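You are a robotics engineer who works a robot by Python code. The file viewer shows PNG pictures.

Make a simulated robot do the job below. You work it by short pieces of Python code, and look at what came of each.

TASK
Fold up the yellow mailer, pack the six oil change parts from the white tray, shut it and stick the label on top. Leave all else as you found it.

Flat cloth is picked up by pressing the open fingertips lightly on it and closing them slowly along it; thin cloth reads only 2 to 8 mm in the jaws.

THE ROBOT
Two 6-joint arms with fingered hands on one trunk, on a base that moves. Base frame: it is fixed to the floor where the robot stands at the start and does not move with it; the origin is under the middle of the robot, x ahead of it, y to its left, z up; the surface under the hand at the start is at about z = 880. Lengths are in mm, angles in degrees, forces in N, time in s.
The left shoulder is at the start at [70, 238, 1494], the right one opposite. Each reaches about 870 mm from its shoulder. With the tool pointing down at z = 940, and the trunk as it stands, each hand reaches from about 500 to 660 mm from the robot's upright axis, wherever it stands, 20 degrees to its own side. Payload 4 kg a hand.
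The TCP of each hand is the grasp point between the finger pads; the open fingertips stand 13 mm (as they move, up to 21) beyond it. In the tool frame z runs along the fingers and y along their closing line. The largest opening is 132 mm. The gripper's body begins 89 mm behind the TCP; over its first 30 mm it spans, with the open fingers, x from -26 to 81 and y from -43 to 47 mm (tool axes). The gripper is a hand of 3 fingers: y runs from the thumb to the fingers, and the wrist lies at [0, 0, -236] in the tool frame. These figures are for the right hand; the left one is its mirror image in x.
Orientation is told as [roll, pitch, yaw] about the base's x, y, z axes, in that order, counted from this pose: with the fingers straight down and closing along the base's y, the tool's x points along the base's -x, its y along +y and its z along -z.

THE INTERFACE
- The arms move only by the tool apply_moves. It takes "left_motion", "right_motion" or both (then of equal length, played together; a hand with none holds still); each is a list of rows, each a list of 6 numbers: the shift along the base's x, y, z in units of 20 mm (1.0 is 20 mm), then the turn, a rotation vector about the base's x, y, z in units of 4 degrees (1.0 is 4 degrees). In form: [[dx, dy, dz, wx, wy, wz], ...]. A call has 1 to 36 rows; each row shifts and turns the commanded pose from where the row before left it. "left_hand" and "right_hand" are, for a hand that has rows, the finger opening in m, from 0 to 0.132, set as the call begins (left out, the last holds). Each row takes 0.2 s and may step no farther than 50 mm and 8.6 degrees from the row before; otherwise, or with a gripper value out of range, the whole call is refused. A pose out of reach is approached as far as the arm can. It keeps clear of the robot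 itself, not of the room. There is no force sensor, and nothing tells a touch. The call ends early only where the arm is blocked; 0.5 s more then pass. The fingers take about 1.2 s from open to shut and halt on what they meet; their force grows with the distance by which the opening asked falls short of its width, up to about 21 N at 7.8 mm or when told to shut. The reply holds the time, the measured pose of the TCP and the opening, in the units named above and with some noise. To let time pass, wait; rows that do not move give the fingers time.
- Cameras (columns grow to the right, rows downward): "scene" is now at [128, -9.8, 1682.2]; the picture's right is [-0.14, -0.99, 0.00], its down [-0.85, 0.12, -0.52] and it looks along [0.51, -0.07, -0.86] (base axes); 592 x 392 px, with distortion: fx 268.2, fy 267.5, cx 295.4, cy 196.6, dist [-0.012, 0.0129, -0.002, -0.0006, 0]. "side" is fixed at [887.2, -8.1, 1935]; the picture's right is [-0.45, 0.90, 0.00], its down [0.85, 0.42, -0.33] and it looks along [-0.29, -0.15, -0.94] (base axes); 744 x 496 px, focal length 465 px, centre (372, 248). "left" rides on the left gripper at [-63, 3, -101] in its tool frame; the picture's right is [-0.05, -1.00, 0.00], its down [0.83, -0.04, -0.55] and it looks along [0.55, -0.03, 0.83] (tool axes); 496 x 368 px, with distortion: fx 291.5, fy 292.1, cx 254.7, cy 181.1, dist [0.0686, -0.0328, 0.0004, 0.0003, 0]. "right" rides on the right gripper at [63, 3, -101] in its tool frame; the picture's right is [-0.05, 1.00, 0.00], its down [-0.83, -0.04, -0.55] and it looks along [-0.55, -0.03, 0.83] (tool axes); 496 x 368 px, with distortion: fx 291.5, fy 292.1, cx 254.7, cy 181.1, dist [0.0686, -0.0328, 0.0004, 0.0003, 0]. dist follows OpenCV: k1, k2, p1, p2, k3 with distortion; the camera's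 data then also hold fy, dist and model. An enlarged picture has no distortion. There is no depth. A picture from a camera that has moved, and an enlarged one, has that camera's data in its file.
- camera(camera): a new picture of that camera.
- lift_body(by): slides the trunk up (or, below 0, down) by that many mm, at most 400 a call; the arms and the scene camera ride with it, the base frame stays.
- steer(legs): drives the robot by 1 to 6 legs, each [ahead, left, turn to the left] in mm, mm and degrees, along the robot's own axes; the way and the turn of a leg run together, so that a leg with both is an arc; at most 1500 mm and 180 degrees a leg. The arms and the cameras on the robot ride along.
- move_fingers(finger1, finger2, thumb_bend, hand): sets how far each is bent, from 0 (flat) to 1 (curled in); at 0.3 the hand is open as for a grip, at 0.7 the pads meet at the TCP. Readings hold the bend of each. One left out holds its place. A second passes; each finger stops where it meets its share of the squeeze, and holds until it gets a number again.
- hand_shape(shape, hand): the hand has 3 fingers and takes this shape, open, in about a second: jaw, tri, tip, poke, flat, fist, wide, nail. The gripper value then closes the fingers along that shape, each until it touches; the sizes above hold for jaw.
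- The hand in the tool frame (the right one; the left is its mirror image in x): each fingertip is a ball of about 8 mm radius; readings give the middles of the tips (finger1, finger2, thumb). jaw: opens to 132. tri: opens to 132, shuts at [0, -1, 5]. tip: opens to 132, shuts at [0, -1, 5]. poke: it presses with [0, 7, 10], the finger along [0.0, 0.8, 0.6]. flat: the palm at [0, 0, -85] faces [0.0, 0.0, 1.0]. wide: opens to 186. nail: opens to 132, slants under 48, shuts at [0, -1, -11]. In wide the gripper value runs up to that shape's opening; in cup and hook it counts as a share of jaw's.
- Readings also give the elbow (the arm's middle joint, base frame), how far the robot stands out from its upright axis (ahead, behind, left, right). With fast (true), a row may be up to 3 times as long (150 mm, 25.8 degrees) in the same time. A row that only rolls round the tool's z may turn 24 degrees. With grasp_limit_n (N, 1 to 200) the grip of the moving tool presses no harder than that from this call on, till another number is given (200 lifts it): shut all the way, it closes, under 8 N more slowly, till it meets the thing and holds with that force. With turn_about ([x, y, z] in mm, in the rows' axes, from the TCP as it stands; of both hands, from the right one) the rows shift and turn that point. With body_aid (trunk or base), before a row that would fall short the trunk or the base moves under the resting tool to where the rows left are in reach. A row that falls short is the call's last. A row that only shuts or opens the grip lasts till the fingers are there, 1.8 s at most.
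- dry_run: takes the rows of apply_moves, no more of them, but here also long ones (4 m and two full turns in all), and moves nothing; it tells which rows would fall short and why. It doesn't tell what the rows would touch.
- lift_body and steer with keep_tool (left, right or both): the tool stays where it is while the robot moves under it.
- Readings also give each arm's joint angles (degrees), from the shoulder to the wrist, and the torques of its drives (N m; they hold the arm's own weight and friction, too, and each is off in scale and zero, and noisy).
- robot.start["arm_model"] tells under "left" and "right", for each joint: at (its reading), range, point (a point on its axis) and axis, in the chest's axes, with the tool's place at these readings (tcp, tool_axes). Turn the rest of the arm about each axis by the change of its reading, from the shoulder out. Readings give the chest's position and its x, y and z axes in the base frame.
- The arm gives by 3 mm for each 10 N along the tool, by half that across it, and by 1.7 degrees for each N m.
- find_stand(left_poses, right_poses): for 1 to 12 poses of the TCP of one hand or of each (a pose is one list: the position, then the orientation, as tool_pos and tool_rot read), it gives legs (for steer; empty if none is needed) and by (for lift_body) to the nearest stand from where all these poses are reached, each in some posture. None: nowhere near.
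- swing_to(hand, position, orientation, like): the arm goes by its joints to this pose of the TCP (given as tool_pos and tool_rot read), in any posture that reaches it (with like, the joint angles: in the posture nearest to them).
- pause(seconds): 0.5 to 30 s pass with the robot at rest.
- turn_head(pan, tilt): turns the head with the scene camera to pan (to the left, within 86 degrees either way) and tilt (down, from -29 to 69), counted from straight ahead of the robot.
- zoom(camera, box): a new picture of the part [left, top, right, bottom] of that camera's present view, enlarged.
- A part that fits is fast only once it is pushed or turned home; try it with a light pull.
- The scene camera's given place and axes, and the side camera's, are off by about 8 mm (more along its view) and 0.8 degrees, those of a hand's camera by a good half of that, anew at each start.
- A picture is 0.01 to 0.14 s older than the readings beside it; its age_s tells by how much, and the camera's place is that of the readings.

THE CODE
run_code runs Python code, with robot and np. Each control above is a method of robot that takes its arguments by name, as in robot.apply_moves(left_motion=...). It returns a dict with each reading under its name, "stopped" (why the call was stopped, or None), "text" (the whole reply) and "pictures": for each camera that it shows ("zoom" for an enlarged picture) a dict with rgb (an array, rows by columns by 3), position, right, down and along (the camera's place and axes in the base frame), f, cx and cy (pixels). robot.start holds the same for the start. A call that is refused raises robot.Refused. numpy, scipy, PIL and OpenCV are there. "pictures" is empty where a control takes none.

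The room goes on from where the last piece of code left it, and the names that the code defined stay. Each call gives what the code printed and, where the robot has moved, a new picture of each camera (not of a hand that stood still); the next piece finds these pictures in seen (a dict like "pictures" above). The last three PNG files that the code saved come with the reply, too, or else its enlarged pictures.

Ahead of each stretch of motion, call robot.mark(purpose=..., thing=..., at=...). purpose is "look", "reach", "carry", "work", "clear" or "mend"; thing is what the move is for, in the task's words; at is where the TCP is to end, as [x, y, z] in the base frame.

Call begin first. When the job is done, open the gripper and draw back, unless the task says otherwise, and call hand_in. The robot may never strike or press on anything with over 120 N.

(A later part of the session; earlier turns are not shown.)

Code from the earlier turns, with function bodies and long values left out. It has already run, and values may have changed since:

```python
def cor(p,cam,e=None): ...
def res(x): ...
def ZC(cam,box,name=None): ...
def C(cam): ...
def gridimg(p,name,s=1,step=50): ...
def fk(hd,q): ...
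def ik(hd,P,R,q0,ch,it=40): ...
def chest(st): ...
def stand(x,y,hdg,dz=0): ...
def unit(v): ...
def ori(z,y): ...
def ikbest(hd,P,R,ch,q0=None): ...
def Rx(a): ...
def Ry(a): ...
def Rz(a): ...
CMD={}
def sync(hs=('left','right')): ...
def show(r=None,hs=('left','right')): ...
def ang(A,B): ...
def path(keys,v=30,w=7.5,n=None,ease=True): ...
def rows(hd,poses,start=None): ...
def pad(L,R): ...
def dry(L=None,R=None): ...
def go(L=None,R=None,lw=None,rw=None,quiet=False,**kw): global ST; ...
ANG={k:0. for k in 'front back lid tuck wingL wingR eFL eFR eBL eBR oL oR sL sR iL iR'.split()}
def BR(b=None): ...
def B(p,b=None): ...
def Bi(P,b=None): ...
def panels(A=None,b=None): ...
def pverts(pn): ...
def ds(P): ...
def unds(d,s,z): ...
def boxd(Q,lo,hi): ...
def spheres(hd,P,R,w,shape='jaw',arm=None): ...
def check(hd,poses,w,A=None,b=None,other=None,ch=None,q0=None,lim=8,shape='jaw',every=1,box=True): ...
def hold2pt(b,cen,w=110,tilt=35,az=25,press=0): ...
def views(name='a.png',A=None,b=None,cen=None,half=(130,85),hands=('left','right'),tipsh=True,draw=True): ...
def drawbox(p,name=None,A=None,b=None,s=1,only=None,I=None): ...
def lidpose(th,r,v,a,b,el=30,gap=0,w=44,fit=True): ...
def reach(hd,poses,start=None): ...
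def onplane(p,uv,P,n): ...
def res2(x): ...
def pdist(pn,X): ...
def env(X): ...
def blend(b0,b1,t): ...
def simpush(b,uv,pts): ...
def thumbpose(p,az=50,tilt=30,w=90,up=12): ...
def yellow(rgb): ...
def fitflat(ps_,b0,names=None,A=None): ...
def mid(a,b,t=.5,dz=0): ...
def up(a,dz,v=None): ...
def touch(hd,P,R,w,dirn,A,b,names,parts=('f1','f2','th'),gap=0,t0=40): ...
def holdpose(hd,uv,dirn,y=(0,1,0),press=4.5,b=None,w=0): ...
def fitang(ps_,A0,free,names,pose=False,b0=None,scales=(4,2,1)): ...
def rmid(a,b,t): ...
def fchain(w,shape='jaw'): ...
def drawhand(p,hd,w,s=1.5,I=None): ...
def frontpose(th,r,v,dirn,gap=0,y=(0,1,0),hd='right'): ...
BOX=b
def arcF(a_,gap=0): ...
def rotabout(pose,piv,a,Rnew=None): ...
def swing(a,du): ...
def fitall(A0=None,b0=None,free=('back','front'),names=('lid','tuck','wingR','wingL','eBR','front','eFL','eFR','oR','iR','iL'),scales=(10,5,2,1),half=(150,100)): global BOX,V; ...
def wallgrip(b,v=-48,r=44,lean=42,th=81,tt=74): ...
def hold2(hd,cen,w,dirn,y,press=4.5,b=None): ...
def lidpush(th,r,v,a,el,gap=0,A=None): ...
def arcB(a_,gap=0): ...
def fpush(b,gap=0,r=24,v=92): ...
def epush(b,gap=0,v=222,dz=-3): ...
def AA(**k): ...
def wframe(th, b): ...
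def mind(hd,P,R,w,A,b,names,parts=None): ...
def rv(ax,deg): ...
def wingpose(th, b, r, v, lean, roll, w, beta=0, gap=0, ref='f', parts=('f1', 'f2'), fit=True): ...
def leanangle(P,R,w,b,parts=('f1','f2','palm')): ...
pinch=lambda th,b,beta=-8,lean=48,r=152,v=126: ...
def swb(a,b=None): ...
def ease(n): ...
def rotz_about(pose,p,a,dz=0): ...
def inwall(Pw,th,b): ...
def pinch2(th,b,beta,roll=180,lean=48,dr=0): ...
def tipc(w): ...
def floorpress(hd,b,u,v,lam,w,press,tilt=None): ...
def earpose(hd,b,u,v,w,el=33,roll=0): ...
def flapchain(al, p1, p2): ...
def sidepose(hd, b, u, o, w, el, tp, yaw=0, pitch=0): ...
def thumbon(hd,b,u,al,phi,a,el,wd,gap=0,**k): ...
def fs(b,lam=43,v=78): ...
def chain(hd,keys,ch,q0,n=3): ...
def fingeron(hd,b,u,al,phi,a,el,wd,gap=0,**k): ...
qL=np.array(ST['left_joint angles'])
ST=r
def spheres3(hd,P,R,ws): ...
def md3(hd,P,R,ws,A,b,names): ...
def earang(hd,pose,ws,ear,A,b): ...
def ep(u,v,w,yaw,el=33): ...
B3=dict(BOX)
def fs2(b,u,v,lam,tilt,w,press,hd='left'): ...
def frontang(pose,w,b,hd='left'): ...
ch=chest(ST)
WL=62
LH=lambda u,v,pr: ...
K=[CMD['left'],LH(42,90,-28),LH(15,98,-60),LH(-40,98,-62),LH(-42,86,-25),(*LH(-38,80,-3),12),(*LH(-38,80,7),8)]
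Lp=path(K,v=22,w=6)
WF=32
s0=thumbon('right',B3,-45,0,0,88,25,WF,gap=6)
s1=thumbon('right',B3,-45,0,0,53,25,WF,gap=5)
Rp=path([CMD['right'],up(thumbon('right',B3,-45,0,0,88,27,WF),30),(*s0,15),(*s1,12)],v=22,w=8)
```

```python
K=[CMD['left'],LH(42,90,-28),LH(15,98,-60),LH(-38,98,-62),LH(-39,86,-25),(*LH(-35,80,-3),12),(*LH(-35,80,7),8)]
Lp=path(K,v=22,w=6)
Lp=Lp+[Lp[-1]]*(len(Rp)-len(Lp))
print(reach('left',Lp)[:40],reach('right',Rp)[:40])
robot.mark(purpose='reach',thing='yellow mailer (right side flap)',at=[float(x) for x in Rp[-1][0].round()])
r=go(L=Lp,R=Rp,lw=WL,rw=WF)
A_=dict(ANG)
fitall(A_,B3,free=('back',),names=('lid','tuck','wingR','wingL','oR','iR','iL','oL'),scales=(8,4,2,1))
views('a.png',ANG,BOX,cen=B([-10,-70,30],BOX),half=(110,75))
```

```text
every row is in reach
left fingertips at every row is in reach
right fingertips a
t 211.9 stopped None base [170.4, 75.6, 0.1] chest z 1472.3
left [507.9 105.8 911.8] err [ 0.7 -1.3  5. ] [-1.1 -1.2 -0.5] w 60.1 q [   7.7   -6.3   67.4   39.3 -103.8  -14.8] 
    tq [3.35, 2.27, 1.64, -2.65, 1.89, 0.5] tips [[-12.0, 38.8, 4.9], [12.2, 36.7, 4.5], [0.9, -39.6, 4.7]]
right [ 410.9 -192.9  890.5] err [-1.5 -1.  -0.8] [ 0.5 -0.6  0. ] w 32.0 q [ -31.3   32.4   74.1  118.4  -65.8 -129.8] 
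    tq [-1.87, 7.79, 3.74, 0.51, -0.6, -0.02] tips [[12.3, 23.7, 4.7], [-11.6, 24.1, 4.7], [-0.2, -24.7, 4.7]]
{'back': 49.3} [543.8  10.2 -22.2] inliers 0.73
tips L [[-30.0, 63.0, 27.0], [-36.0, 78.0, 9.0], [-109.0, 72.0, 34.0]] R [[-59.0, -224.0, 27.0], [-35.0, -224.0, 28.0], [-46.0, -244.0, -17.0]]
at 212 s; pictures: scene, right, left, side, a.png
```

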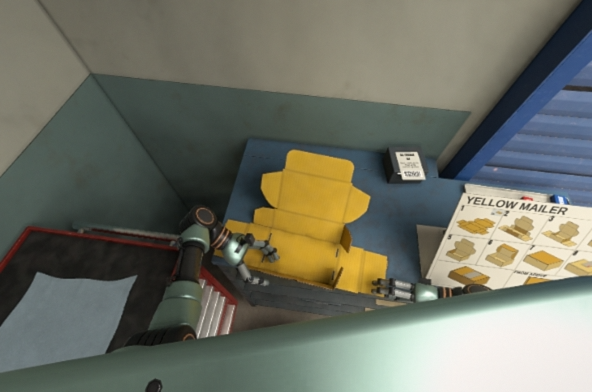

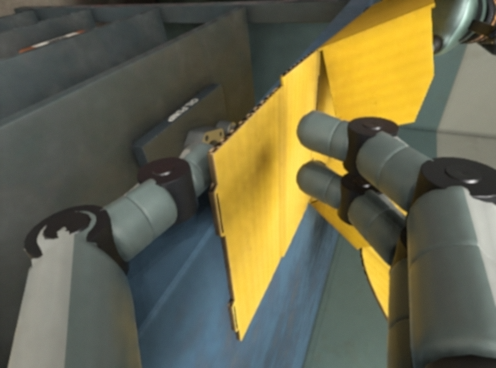

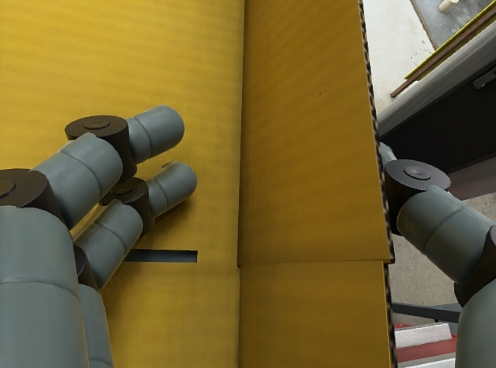

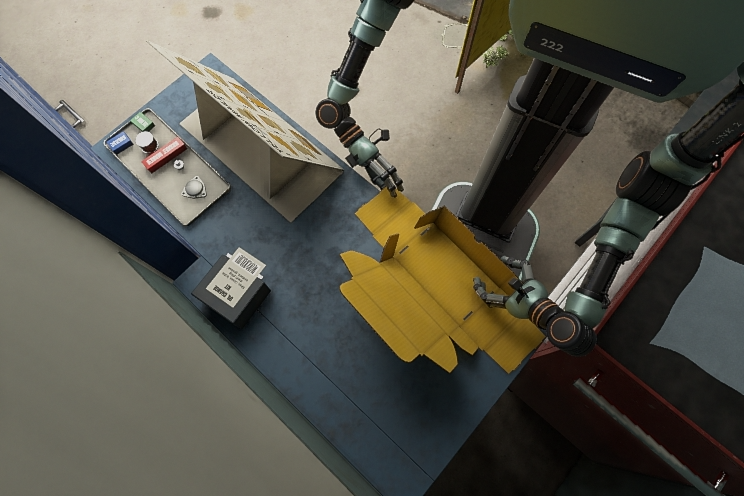

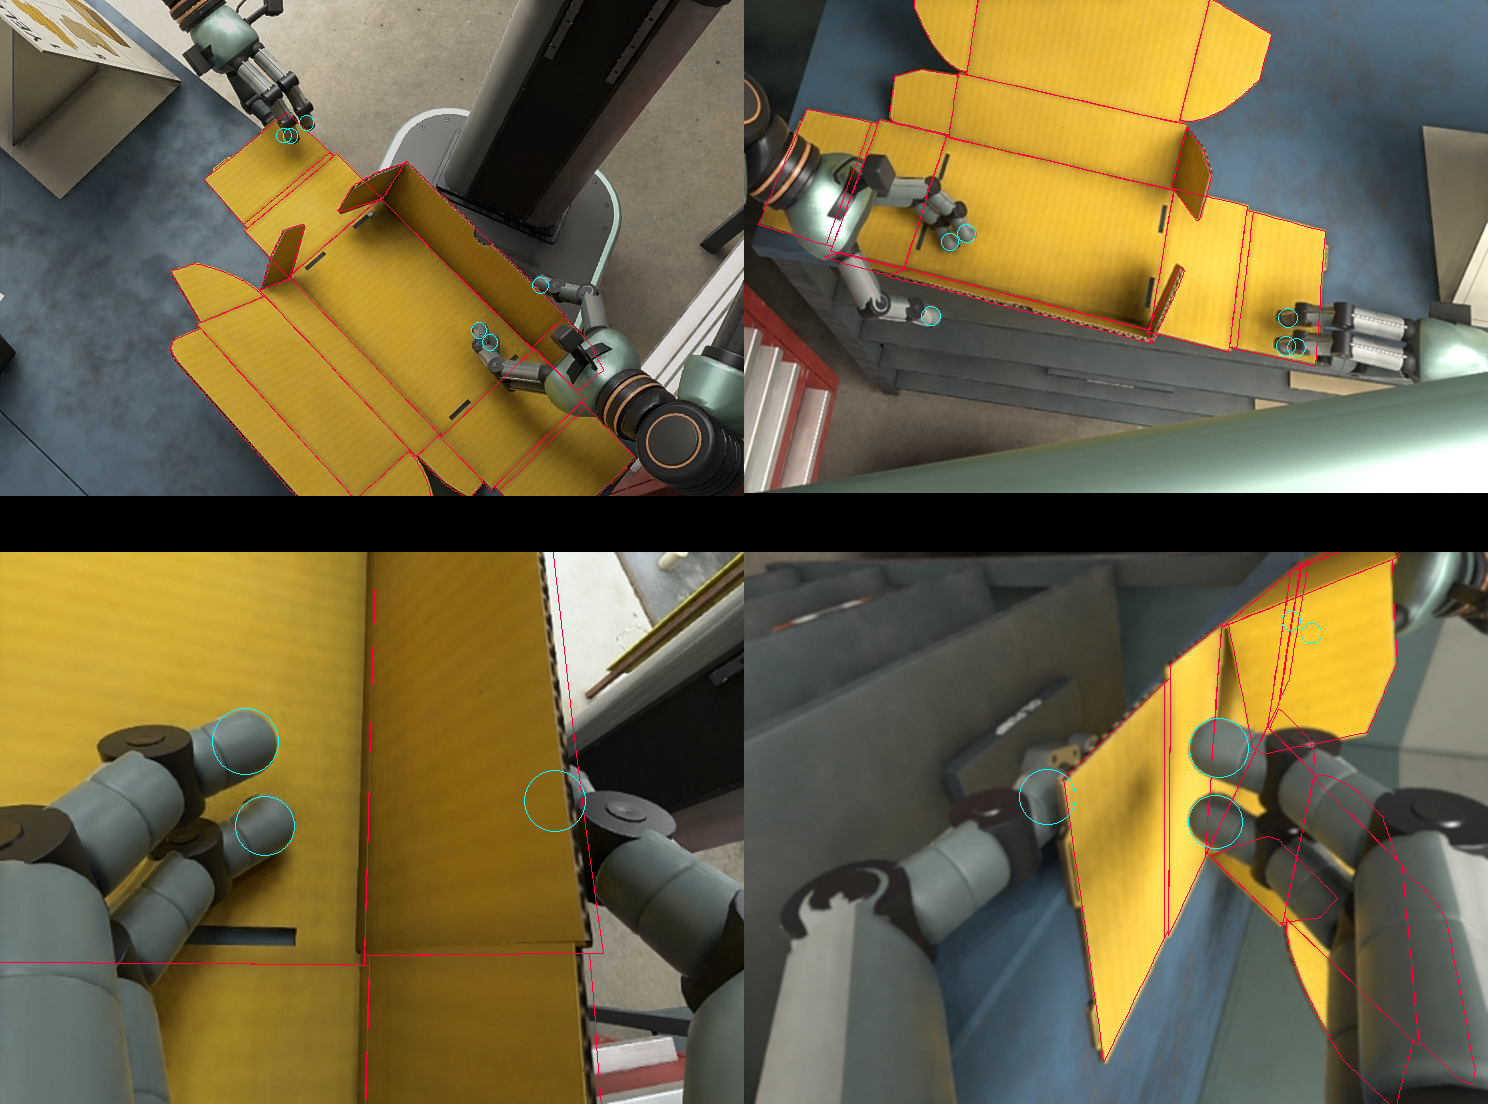

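```python
CMD['right']=(CMD['right'][0]+np.array([-1.0,-0.8,-0.6]),CMD['right'][1])
als=[0,4,10,18,27,37,47,57,66,74,80,84,86]
Rp=[thumbon('right',B3,-45+2*a/86,a,0,54-5*a/86,25+5*a/86,WF) for a in als]
for i in range(0,len(als),3): print(als[i],mind('right',*Rp[i],WF,AA(oR=als[i]),B3,['iR','oR','eFR','front','eBR','wingR'],('f1','f2','palm','cam')))
q=check('right',Rp,WF,box=False,lim=15,every=3); print(reach('right',Rp)[:40])
robot.mark(purpose='work',thing='yellow mailer (raise the right side wall)',at=[float(x) for x in Rp[-1][0].round()])
r=go(R=Rp)
fitall(AA(oR=82,sR=3,iR=3,eFR=86,eBR=86),B3,free=('back',),names=('lid','tuck','wingR','wingL','iL','oL'),scales=(8,4,2,1))
views('a.png',ANG,BOX,cen=B([0,-90,60],BOX),half=(85,60))
```

```text
0 (25.4, 'iR', 'f1tip', 0)
18 (29.5, 'iR', 'f1tip', 0)
47 (27.3, 'iR', 'f1tip', 0)
74 (20.7, 'iR', 'f2tip', 11)
86 (18.8, 'iR', 'f1tip', 0)
0 [ 412 -193  896] [ -32   33   76  118  -65 -128]  table:thtip:11
3 [ 414 -188  937] [ -39   39   89  121  -58 -122]  
6 [ 427 -158  992] [ -46   47  106  121  -46 -112]  
9 [ 447 -112 1024] [-44  44 116 104 -43 -93]  
12 [ 457  -88 1030] [-41  38 119  93 -47 -85]  
every row is in reach
right fingertips a
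t 215.0 stopped None base [170.4, 75.6, 0.1] chest z 1472.9
right [ 454.3  -86.4 1031.1] err [-2.7  1.5  1.6] [ 0.5 -1.  -0.1] w 32.1 q [-42.3  38.2 119.3  94.7 -45.9 -87.3] 
    tq [-1.78, 4.74, 6.54, 0.56, -0.09, 0.05] tips [[12.3, 23.7, 4.7], [-11.6, 24.1, 4.7], [-0.2, -24.7, 4.7]]
{'back': 49.3} [544.4  10.6 -22.2] inliers 0.75
tips L [[-33.0, 64.0, 27.0], [-37.0, 79.0, 8.0], [-112.0, 73.0, 35.0]] R [[-59.0, -108.0, 167.0], [-35.0, -108.0, 167.0], [-46.0, -132.0, 124.0]]
at 215 s; pictures: scene, right, side, a.png
```

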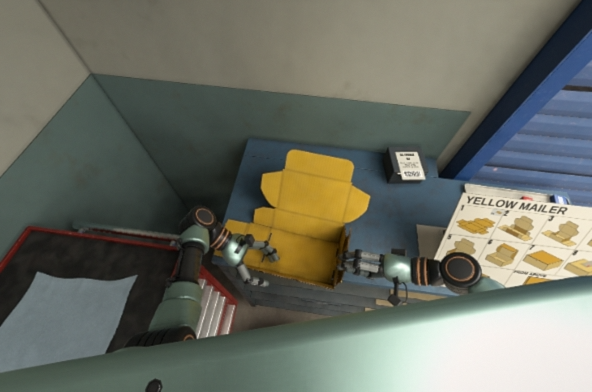

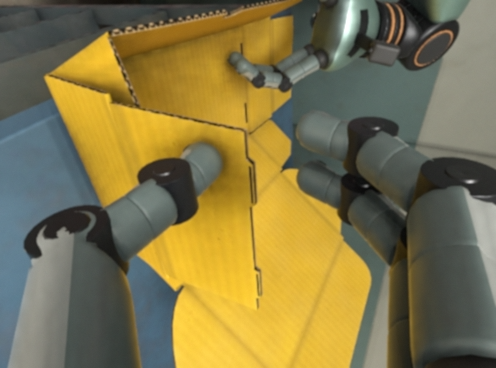

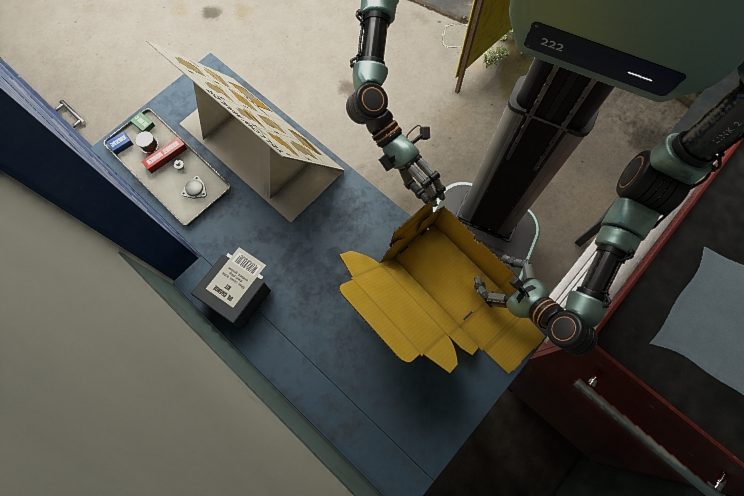

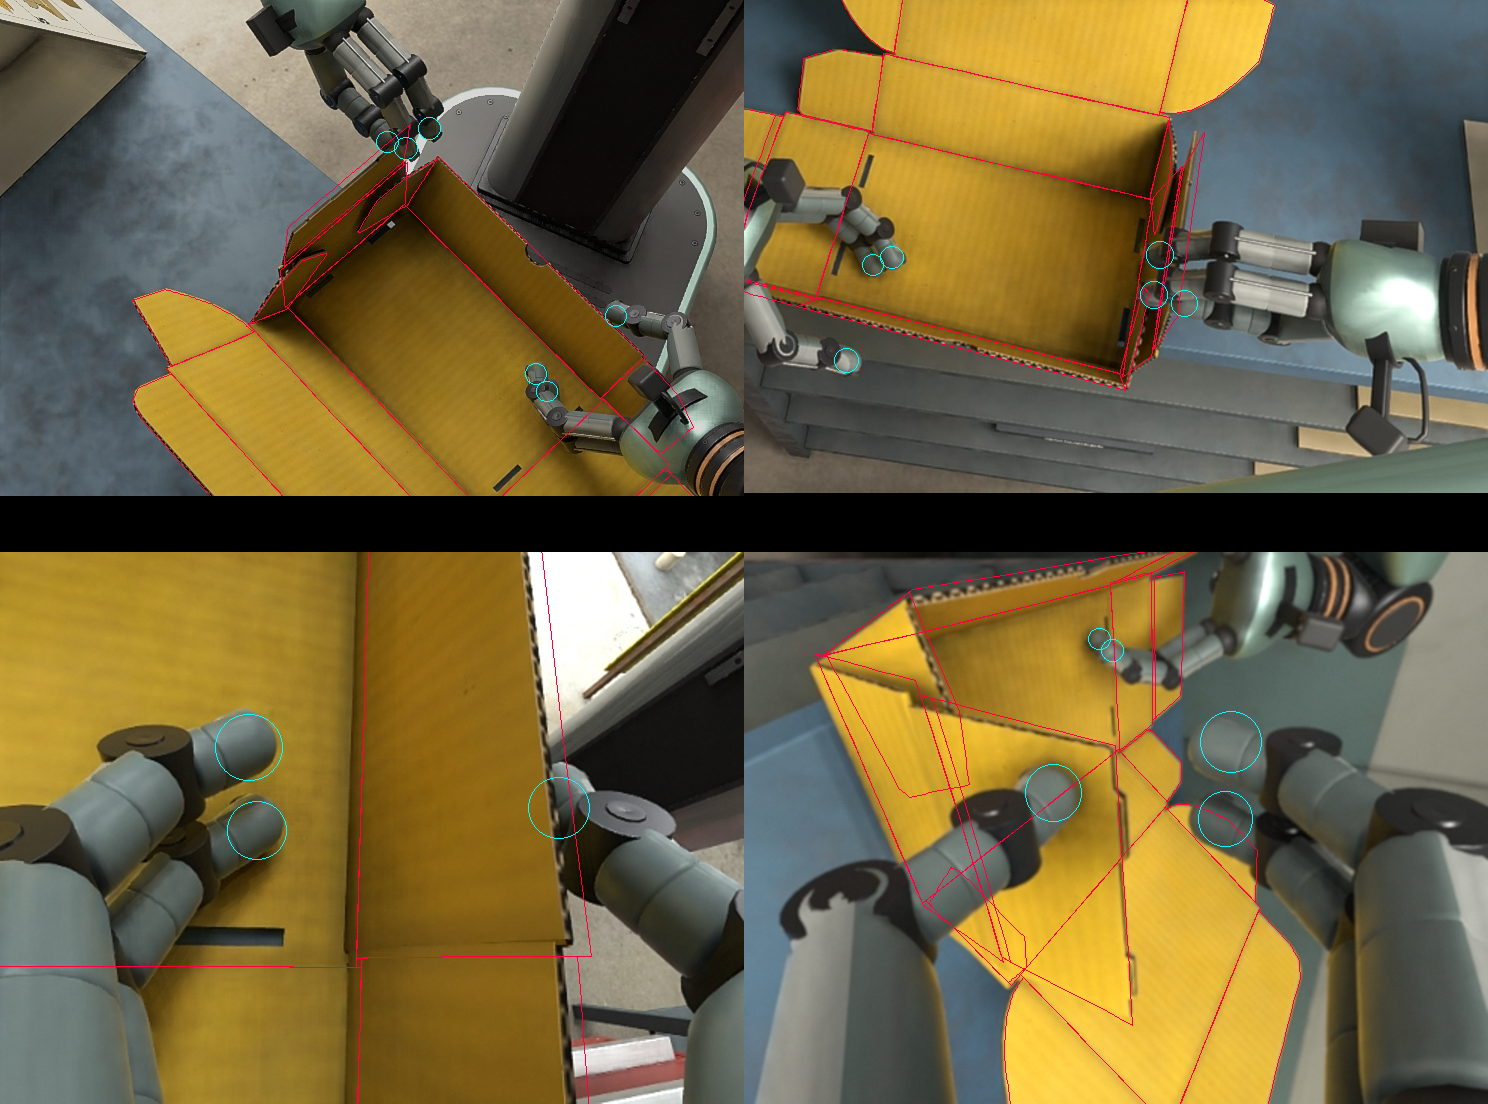

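```python
robot.mark(purpose='work',thing='yellow mailer (hold the front wall upright)',at=[float(x) for x in ST['left_tool_pos']])
r=robot.move_fingers(thumb_bend=0.70,hand='left'); ST=r; show(r); print(r['left_bend'])
fitall(AA(oR=80,sR=5,iR=5,eFR=86,eBR=86,front=90),B3,free=('back',),names=('lid','tuck','wingR','wingL','iL','oL'),scales=(8,4,2,1))
views('a.png',ANG,BOX,cen=B([-20,-100,60],BOX),half=(65,45))
```

```text
t 216.3 stopped None base [170.4, 75.6, 0.1] chest z 1472.9
left [504.7 107.1 912.4] err [-2.5  0.   5.6] [-0.9 -1.1 -0.7] w 31.3 q [   7.4   -6.3   67.9   39.3 -104.2  -14.7] 
    tq [5.15, 1.38, 2.97, -2.48, 3.16, 0.42] tips [[-12.0, 38.8, 4.9], [11.5, 39.5, 4.9], [0.0, -5.6, 3.1]]
right [ 454.5  -86.7 1031.2] err [-2.5  1.2  1.7] [ 0.5 -1.  -0.1] w 32.1 q [-42.2  38.2 119.2  94.7 -46.  -87.3] 
    tq [-1.09, 5.08, 6.25, 0.54, -0.01, -0.02] tips [[12.3, 23.7, 4.7], [-11.6, 24.1, 4.7], [-0.2, -24.7, 4.7]]
[0.51, 0.51, 0.71]
{'back': 49.2} [544.4  10.6 -22.2] inliers 0.76
tips L [[-34.0, 63.0, 27.0], [-37.0, 77.0, 9.0], [-79.0, 72.0, 29.0]] R [[-59.0, -108.0, 167.0], [-35.0, -108.0, 167.0], [-46.0, -132.0, 125.0]]
at 217 s; pictures: scene, left, side, a.png
```

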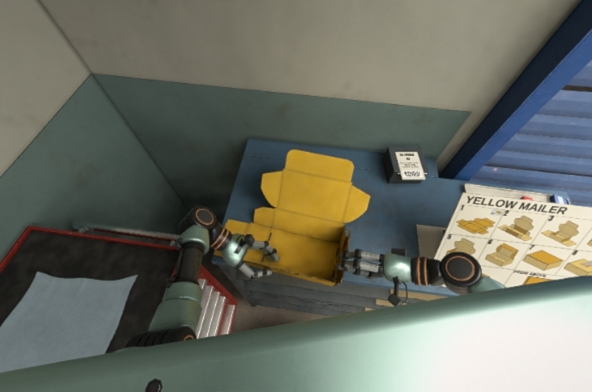

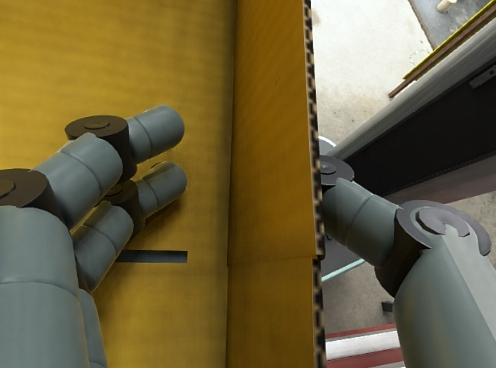

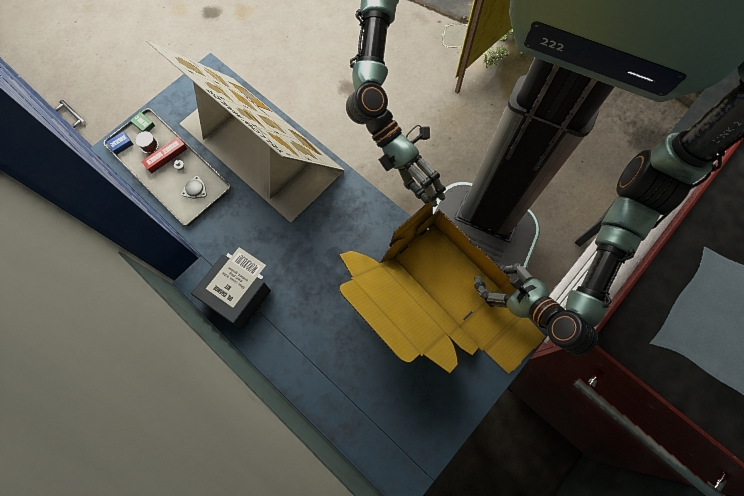

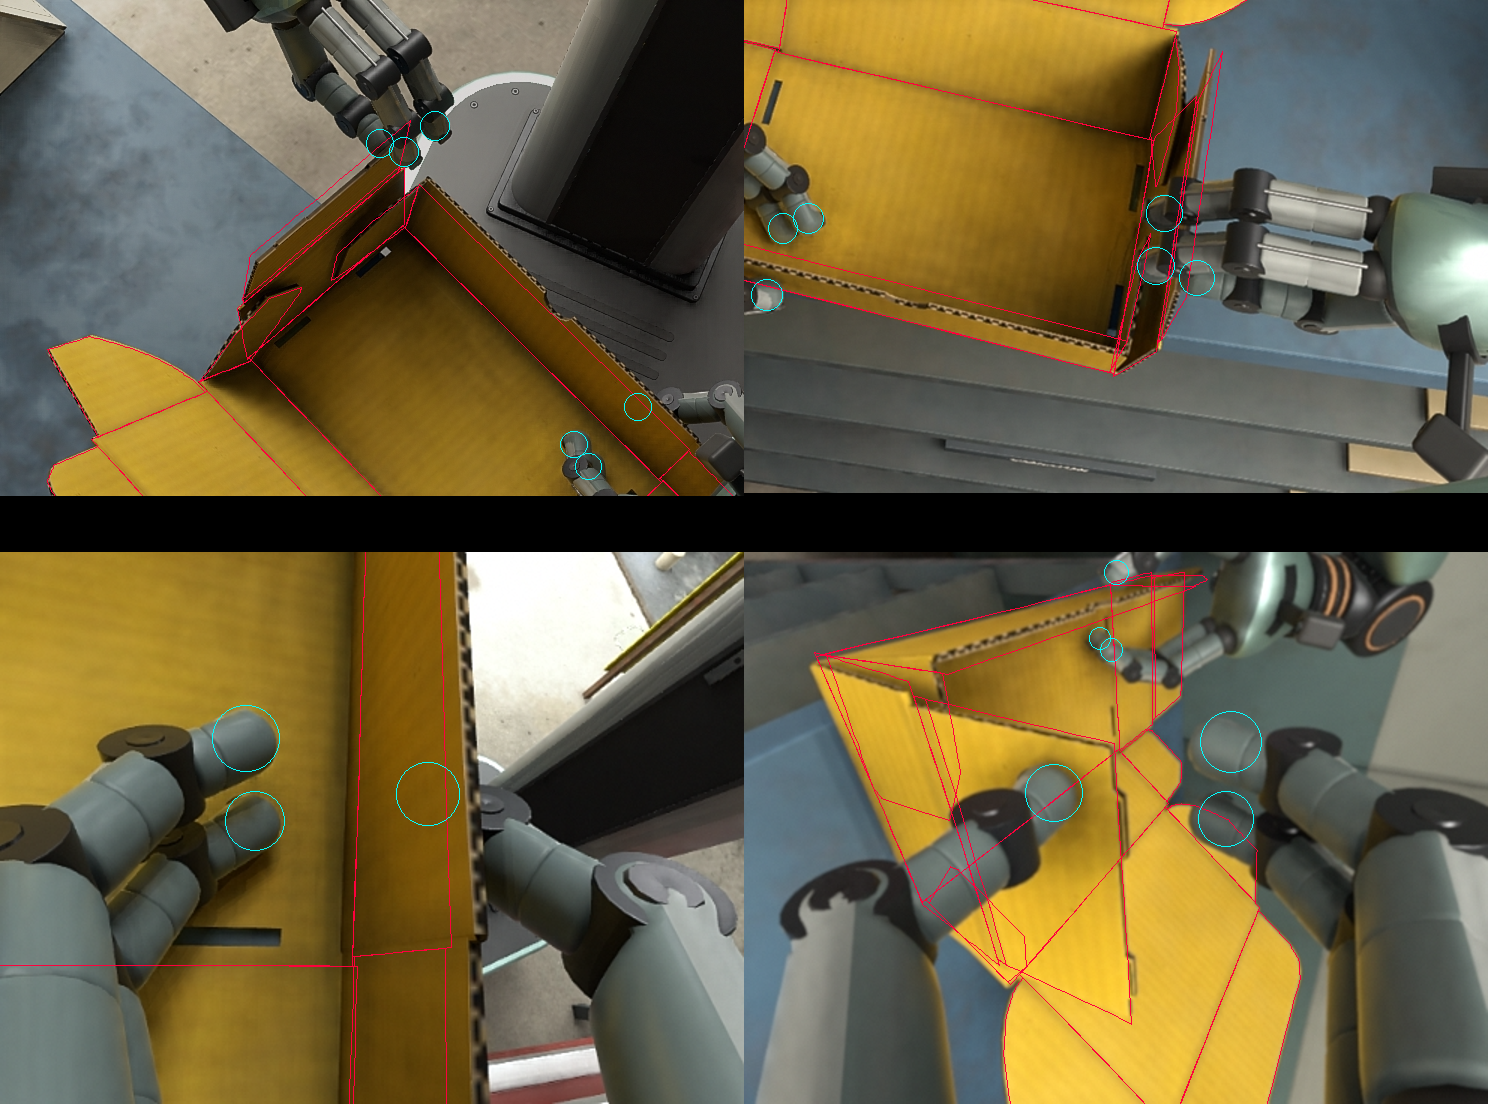

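```python
r=robot.move_fingers(thumb_bend=0.745,hand='left'); ST=r; show(r); print(r['left_bend'])
fitall(AA(oR=80,sR=5,iR=5,eFR=86,eBR=86,front=90),B3,free=('back',),names=('lid','tuck','wingR','wingL','iL','oL'),scales=(8,4,2,1))
views('a.png',ANG,BOX,cen=B([-20,-100,60],BOX),half=(65,45))
```

```text
t 217.8 stopped None base [170.4, 75.6, 0.1] chest z 1472.9
left [504.6 107.2 912.4] err [-2.6  0.1  5.6] [-0.9 -1.1 -0.7] w 27.3 q [   7.4   -6.3   67.9   39.3 -104.2  -14.7] 
    tq [5.87, 1.01, 2.57, -2.5, 3.2, 0.47] tips [[-12.0, 38.8, 4.9], [11.5, 39.5, 4.9], [0.8, -2.0, 1.6]]
right [ 454.5  -86.7 1031. ] err [-2.5  1.2  1.5] [ 0.5 -1.  -0.1] w 33.1 q [-42.2  38.2 119.2  94.7 -46.  -87.3] 
    tq [-0.86, 4.56, 5.93, 0.56, 0.04, 0.0] tips [[12.3, 23.7, 4.7], [-11.6, 24.1, 4.7], [0.2, -26.4, 3.7]]
[0.51, 0.51, 0.72]
{'back': 49.2} [544.3  10.6 -22.2] inliers 0.76
tips L [[-34.0, 63.0, 27.0], [-37.0, 77.0, 9.0], [-76.0, 74.0, 28.0]] R [[-59.0, -108.0, 166.0], [-35.0, -108.0, 167.0], [-46.0, -134.0, 123.0]]
at 218 s; pictures: scene, side, a.png
```

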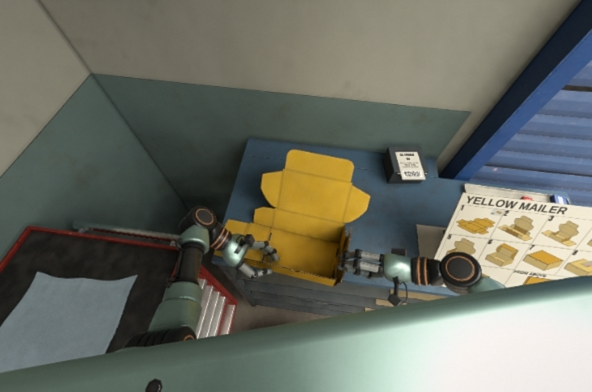

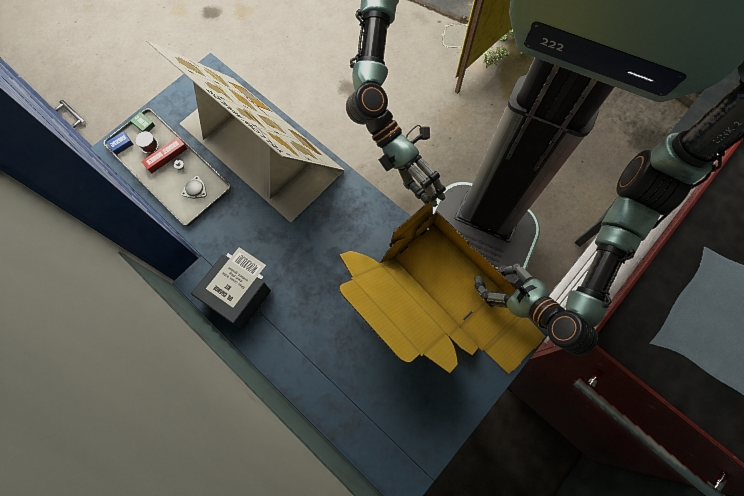

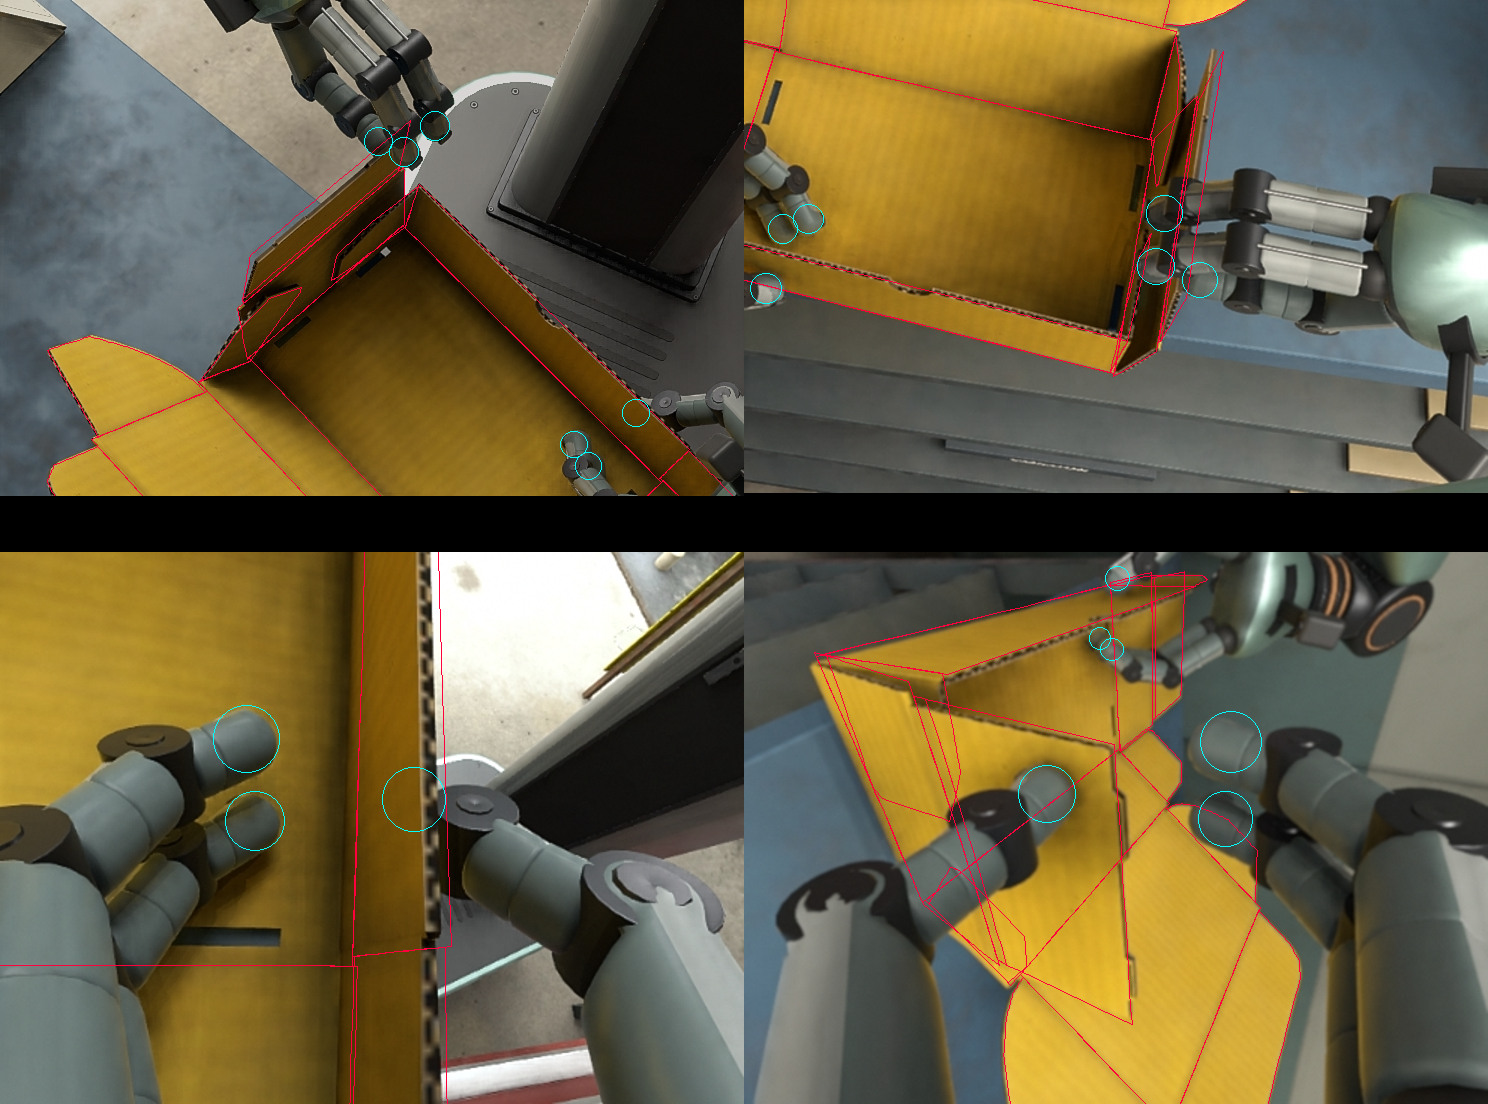

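```python
CMD['right']=(CMD['right'][0]+np.array([-1.2,0.8,0.6]),CMD['right'][1])
seq=[(83,12,31),(87,14,32),(90,18,34),(90,25,37),(90,32,40),(90,39,43),(90,45,46)]
Rp=[thumbon('right',B3,-43,a,f,48,el,WF) for a,f,el in seq]
print(Bi(CMD['right'][0],B3).round(0),[Bi(p[0],B3).round(0).tolist() for p in Rp]); print(reach('right',Rp)[:40])
robot.mark(purpose='work',thing='yellow mailer (roll the right side wall over)',at=[float(x) for x in Rp[-1][0].round()])
r=go(R=Rp)
fitall(AA(oR=90,sR=23,iR=22,eFR=90,eBR=95,front=90),B3,free=('back',),names=('lid','tuck','wingR','wingL','iL','oL'),scales=(8,4,2,1))
views('a.png',ANG,BOX,cen=B([-10,-100,60],BOX),half=(65,45))
```

```text
[ -44. -123.  147.] [[-43.0, -118.0, 147.0], [-43.0, -107.0, 147.0], [-43.0, -96.0, 146.0], [-43.0, -88.0, 144.0], [-43.0, -80.0, 142.0], [-43.0, -73.0, 138.0], [-43.0, -67.0, 134.0]]
every row is in reach
right fingertips a
t 219.7 stopped None base [170.4, 75.5, 0.1] chest z 1472.9
right [ 479.1  -34.9 1016.7] err [ 0.9  1.1 -0.4] [ 0.2 -0.7 -0.1] w 32.9 q [-32.1  11.7 127.3  49.2 -73.  -65.2] 
    tq [0.45, 0.93, 7.42, 0.74, 0.41, -0.07] tips [[12.3, 23.7, 4.7], [-11.6, 24.1, 4.7], [-0.3, -25.6, 4.6]]
{'back': 49.3} [544.8  10.5 -22.2] inliers 0.77
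tips L [[-34.0, 63.0, 28.0], [-37.0, 77.0, 9.0], [-77.0, 76.0, 31.0]] R [[-56.0, -47.0, 147.0], [-32.0, -46.0, 148.0], [-43.0, -82.0, 113.0]]
at 220 s; pictures: scene, right, side, a.png
```

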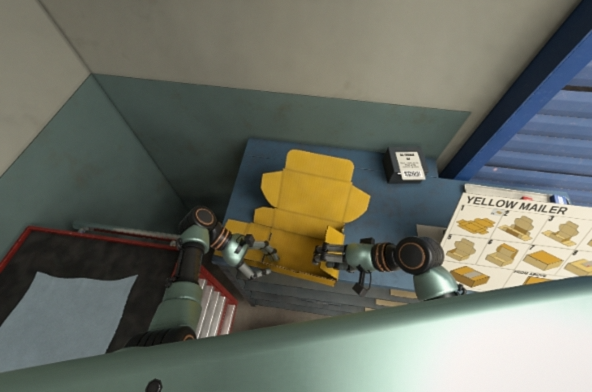

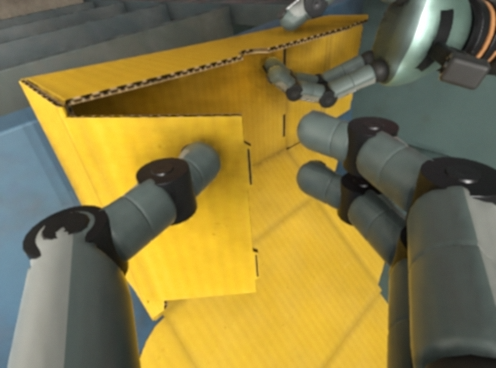

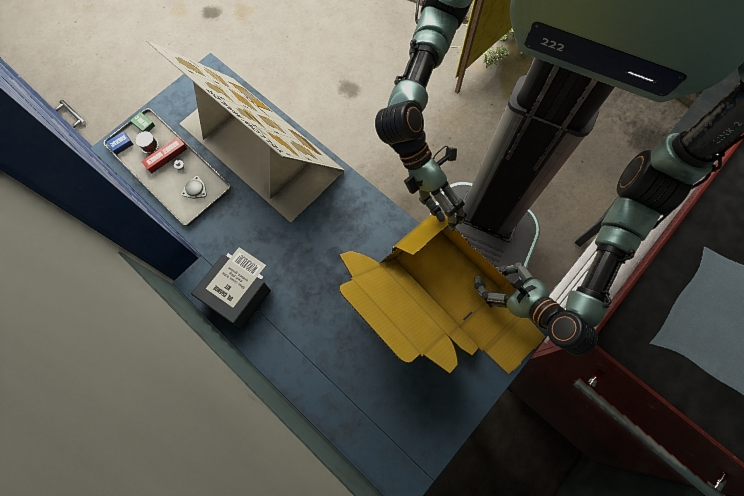

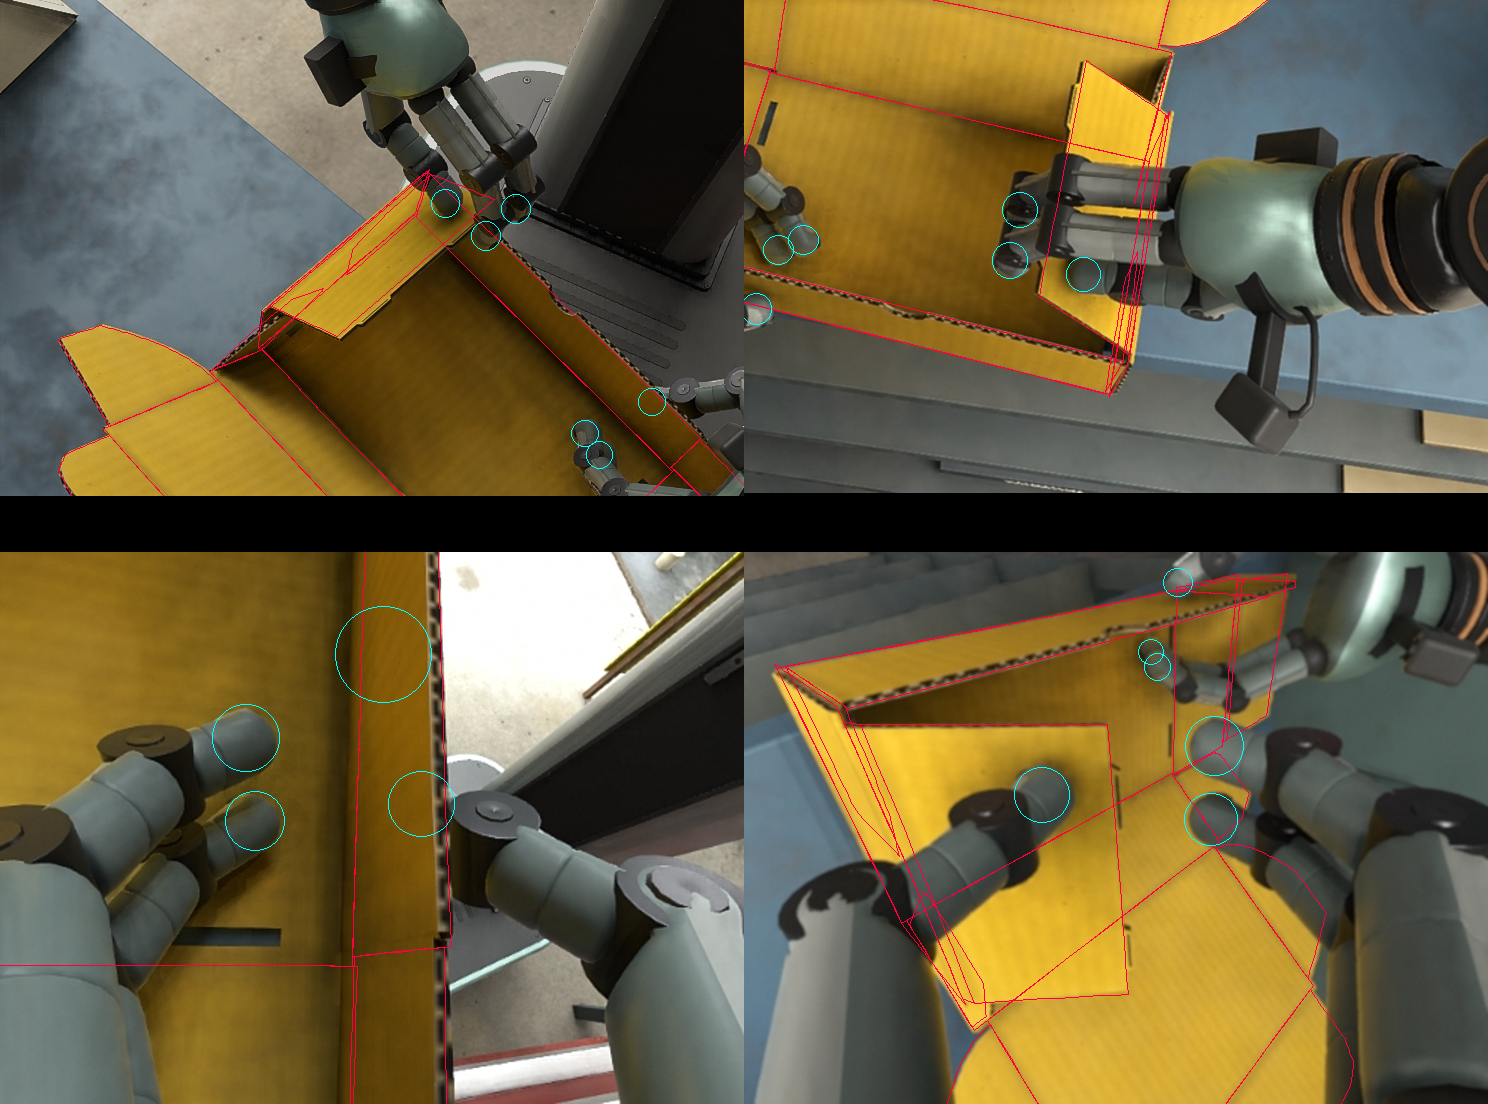

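```python
def flapchain(al,p1,p2):
    ph=p1+p2; p1=ph/2
    H0=np.array([113.5,-1.]); d=lambda a:np.array([np.cos(np.radians(a)),np.sin(np.radians(a))])
    H1=H0+70*d(al); H2=H1+6.3*d(al+p1); a=al+ph
    return H0,H1,H2,d(a),np.array([np.sin(np.radians(a)),-np.cos(np.radians(a))])
B3=dict(BOX)
K=[thumbon('right',B3,-43,90,53,47,50,WF,yaw=-2),thumbon('right',B3,-43,90,60,44,54,WF,yaw=-4),thumbon('right',B3,-43,90,65,37,58,WF,yaw=-6),
   thumbon('right',B3,-42,90,66,27,61,WF,yaw=-7),thumbon('right',B3,-42,90,65,17,63,WF,yaw=-8),fingeron('right',B3,-35,90,64,58,64,WF,yaw=-8),fingeron('right',B3,-35,90,64,53,64,WF,yaw=-8)]
print([Bi(p[0],B3).round(0).tolist() for p in K]); q=check('right',K,WF,box=False); print(reach('right',K)[:40])
r=go(R=K)
fitall(AA(oR=90,sR=32,iR=32,eFR=90,eBR=105,front=90),B3,free=('back',),names=('lid','tuck','wingR','wingL','iL','oL'),scales=(8,4,2,1))
views('a.png',ANG,BOX,cen=B([0,-90,60],BOX),half=(65,45))
```

```text
[[-42.0, -63.0, 130.0], [-42.0, -60.0, 123.0], [-41.0, -62.0, 115.0], [-40.0, -70.0, 110.0], [-39.0, -79.0, 105.0], [-38.0, -86.0, 101.0], [-38.0, -90.0, 99.0]]
0 [ 482  -32 1012] [-30   5 127  40 -79 -64]  
1 [ 484  -29 1005] [-29  -1 128  31 -83 -64]  
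2 [483 -32 998] [-29  -6 128  24 -85 -64]  
3 [482 -39 992] [-29  -7 127  20 -86 -64]  
4 [479 -48 988] [-29  -6 128  19 -86 -62]  
5 [477 -55 984] [-29  -5 127  19 -86 -62]  
6 [475 -59 982] [-29  -3 127  20 -86 -61]  
every row is in reach
right fingertips a
t 221.6 stopped None base [170.4, 75.6, 0.1] chest z 1473.5
right [477.2 -57.8 985.8] err [2.  0.9 3.7] [ 0.4 -0.6  0.1] w 30.2 q [-30.   -3.2 128.3  20.4 -85.3 -60.9] 
    tq [-2.08, -1.0, 4.07, -0.22, -0.05, -0.02] tips [[12.3, 23.7, 4.7], [-11.6, 24.1, 4.7], [0.1, -22.9, 4.2]]
{'back': 50.9} [544.8  10.4 -22.1] inliers 0.77
tips L [[-35.0, 63.0, 28.0], [-38.0, 77.0, 9.0], [-77.0, 76.0, 31.0]] R [[-46.0, -64.0, 109.0], [-22.0, -67.0, 110.0], [-40.0, -107.0, 89.0]]
at 222 s; pictures: scene, right, side, a.png
```

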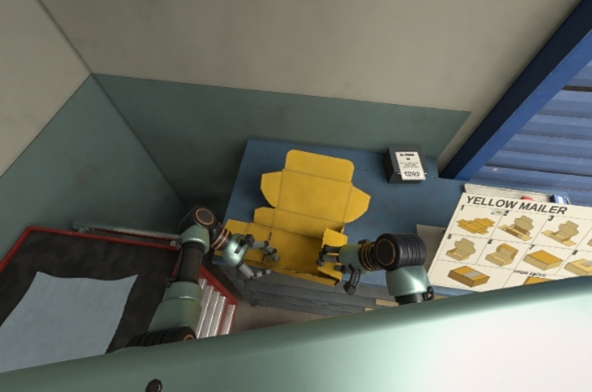

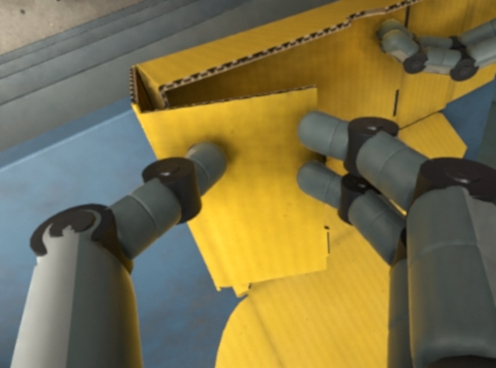

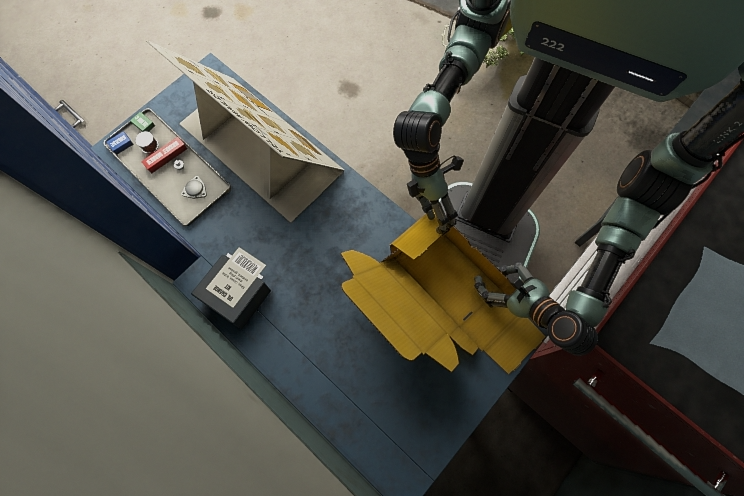

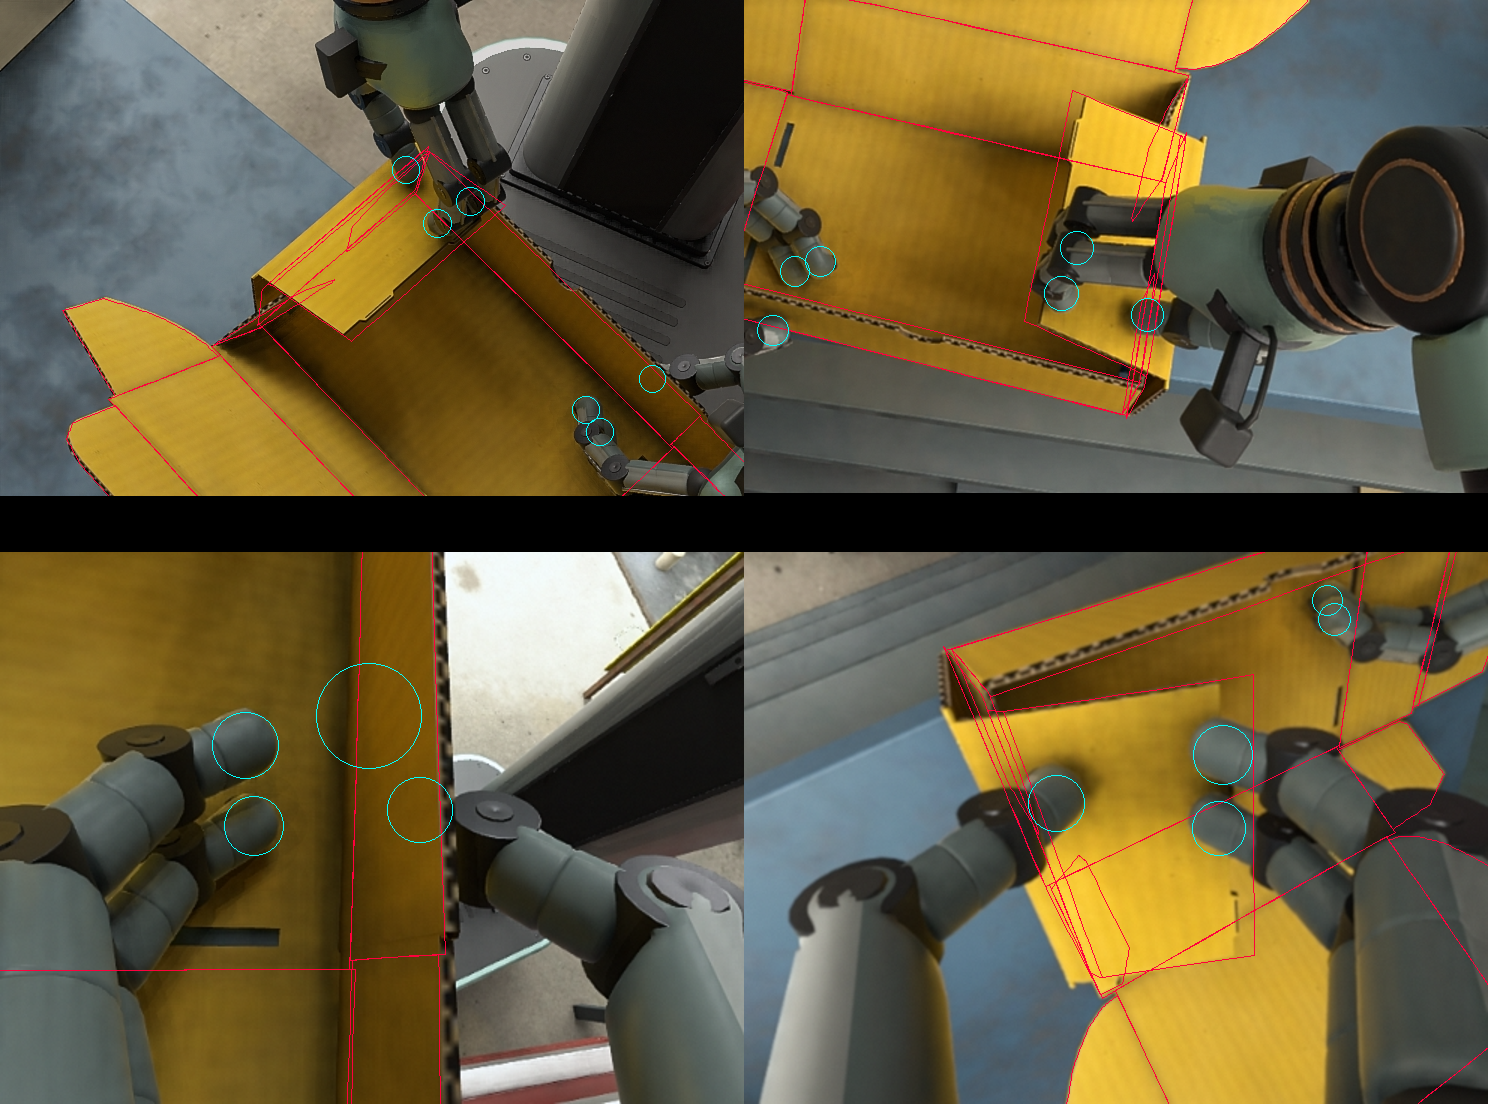

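```python
ANG.update(oR=82.5,sR=36,iR=37,eBR=92,eFR=88)
views('a.png',ANG,BOX,cen=B([35,-100,55],BOX),half=(32,22))
p=ZC('side',None,None) if False else None
views('b.png',ANG,BOX,cen=B([35,-100,55],BOX),half=(32,22),draw=False,tipsh=False)
```

```text
at 222 s; pictures: a.png, b.png
```

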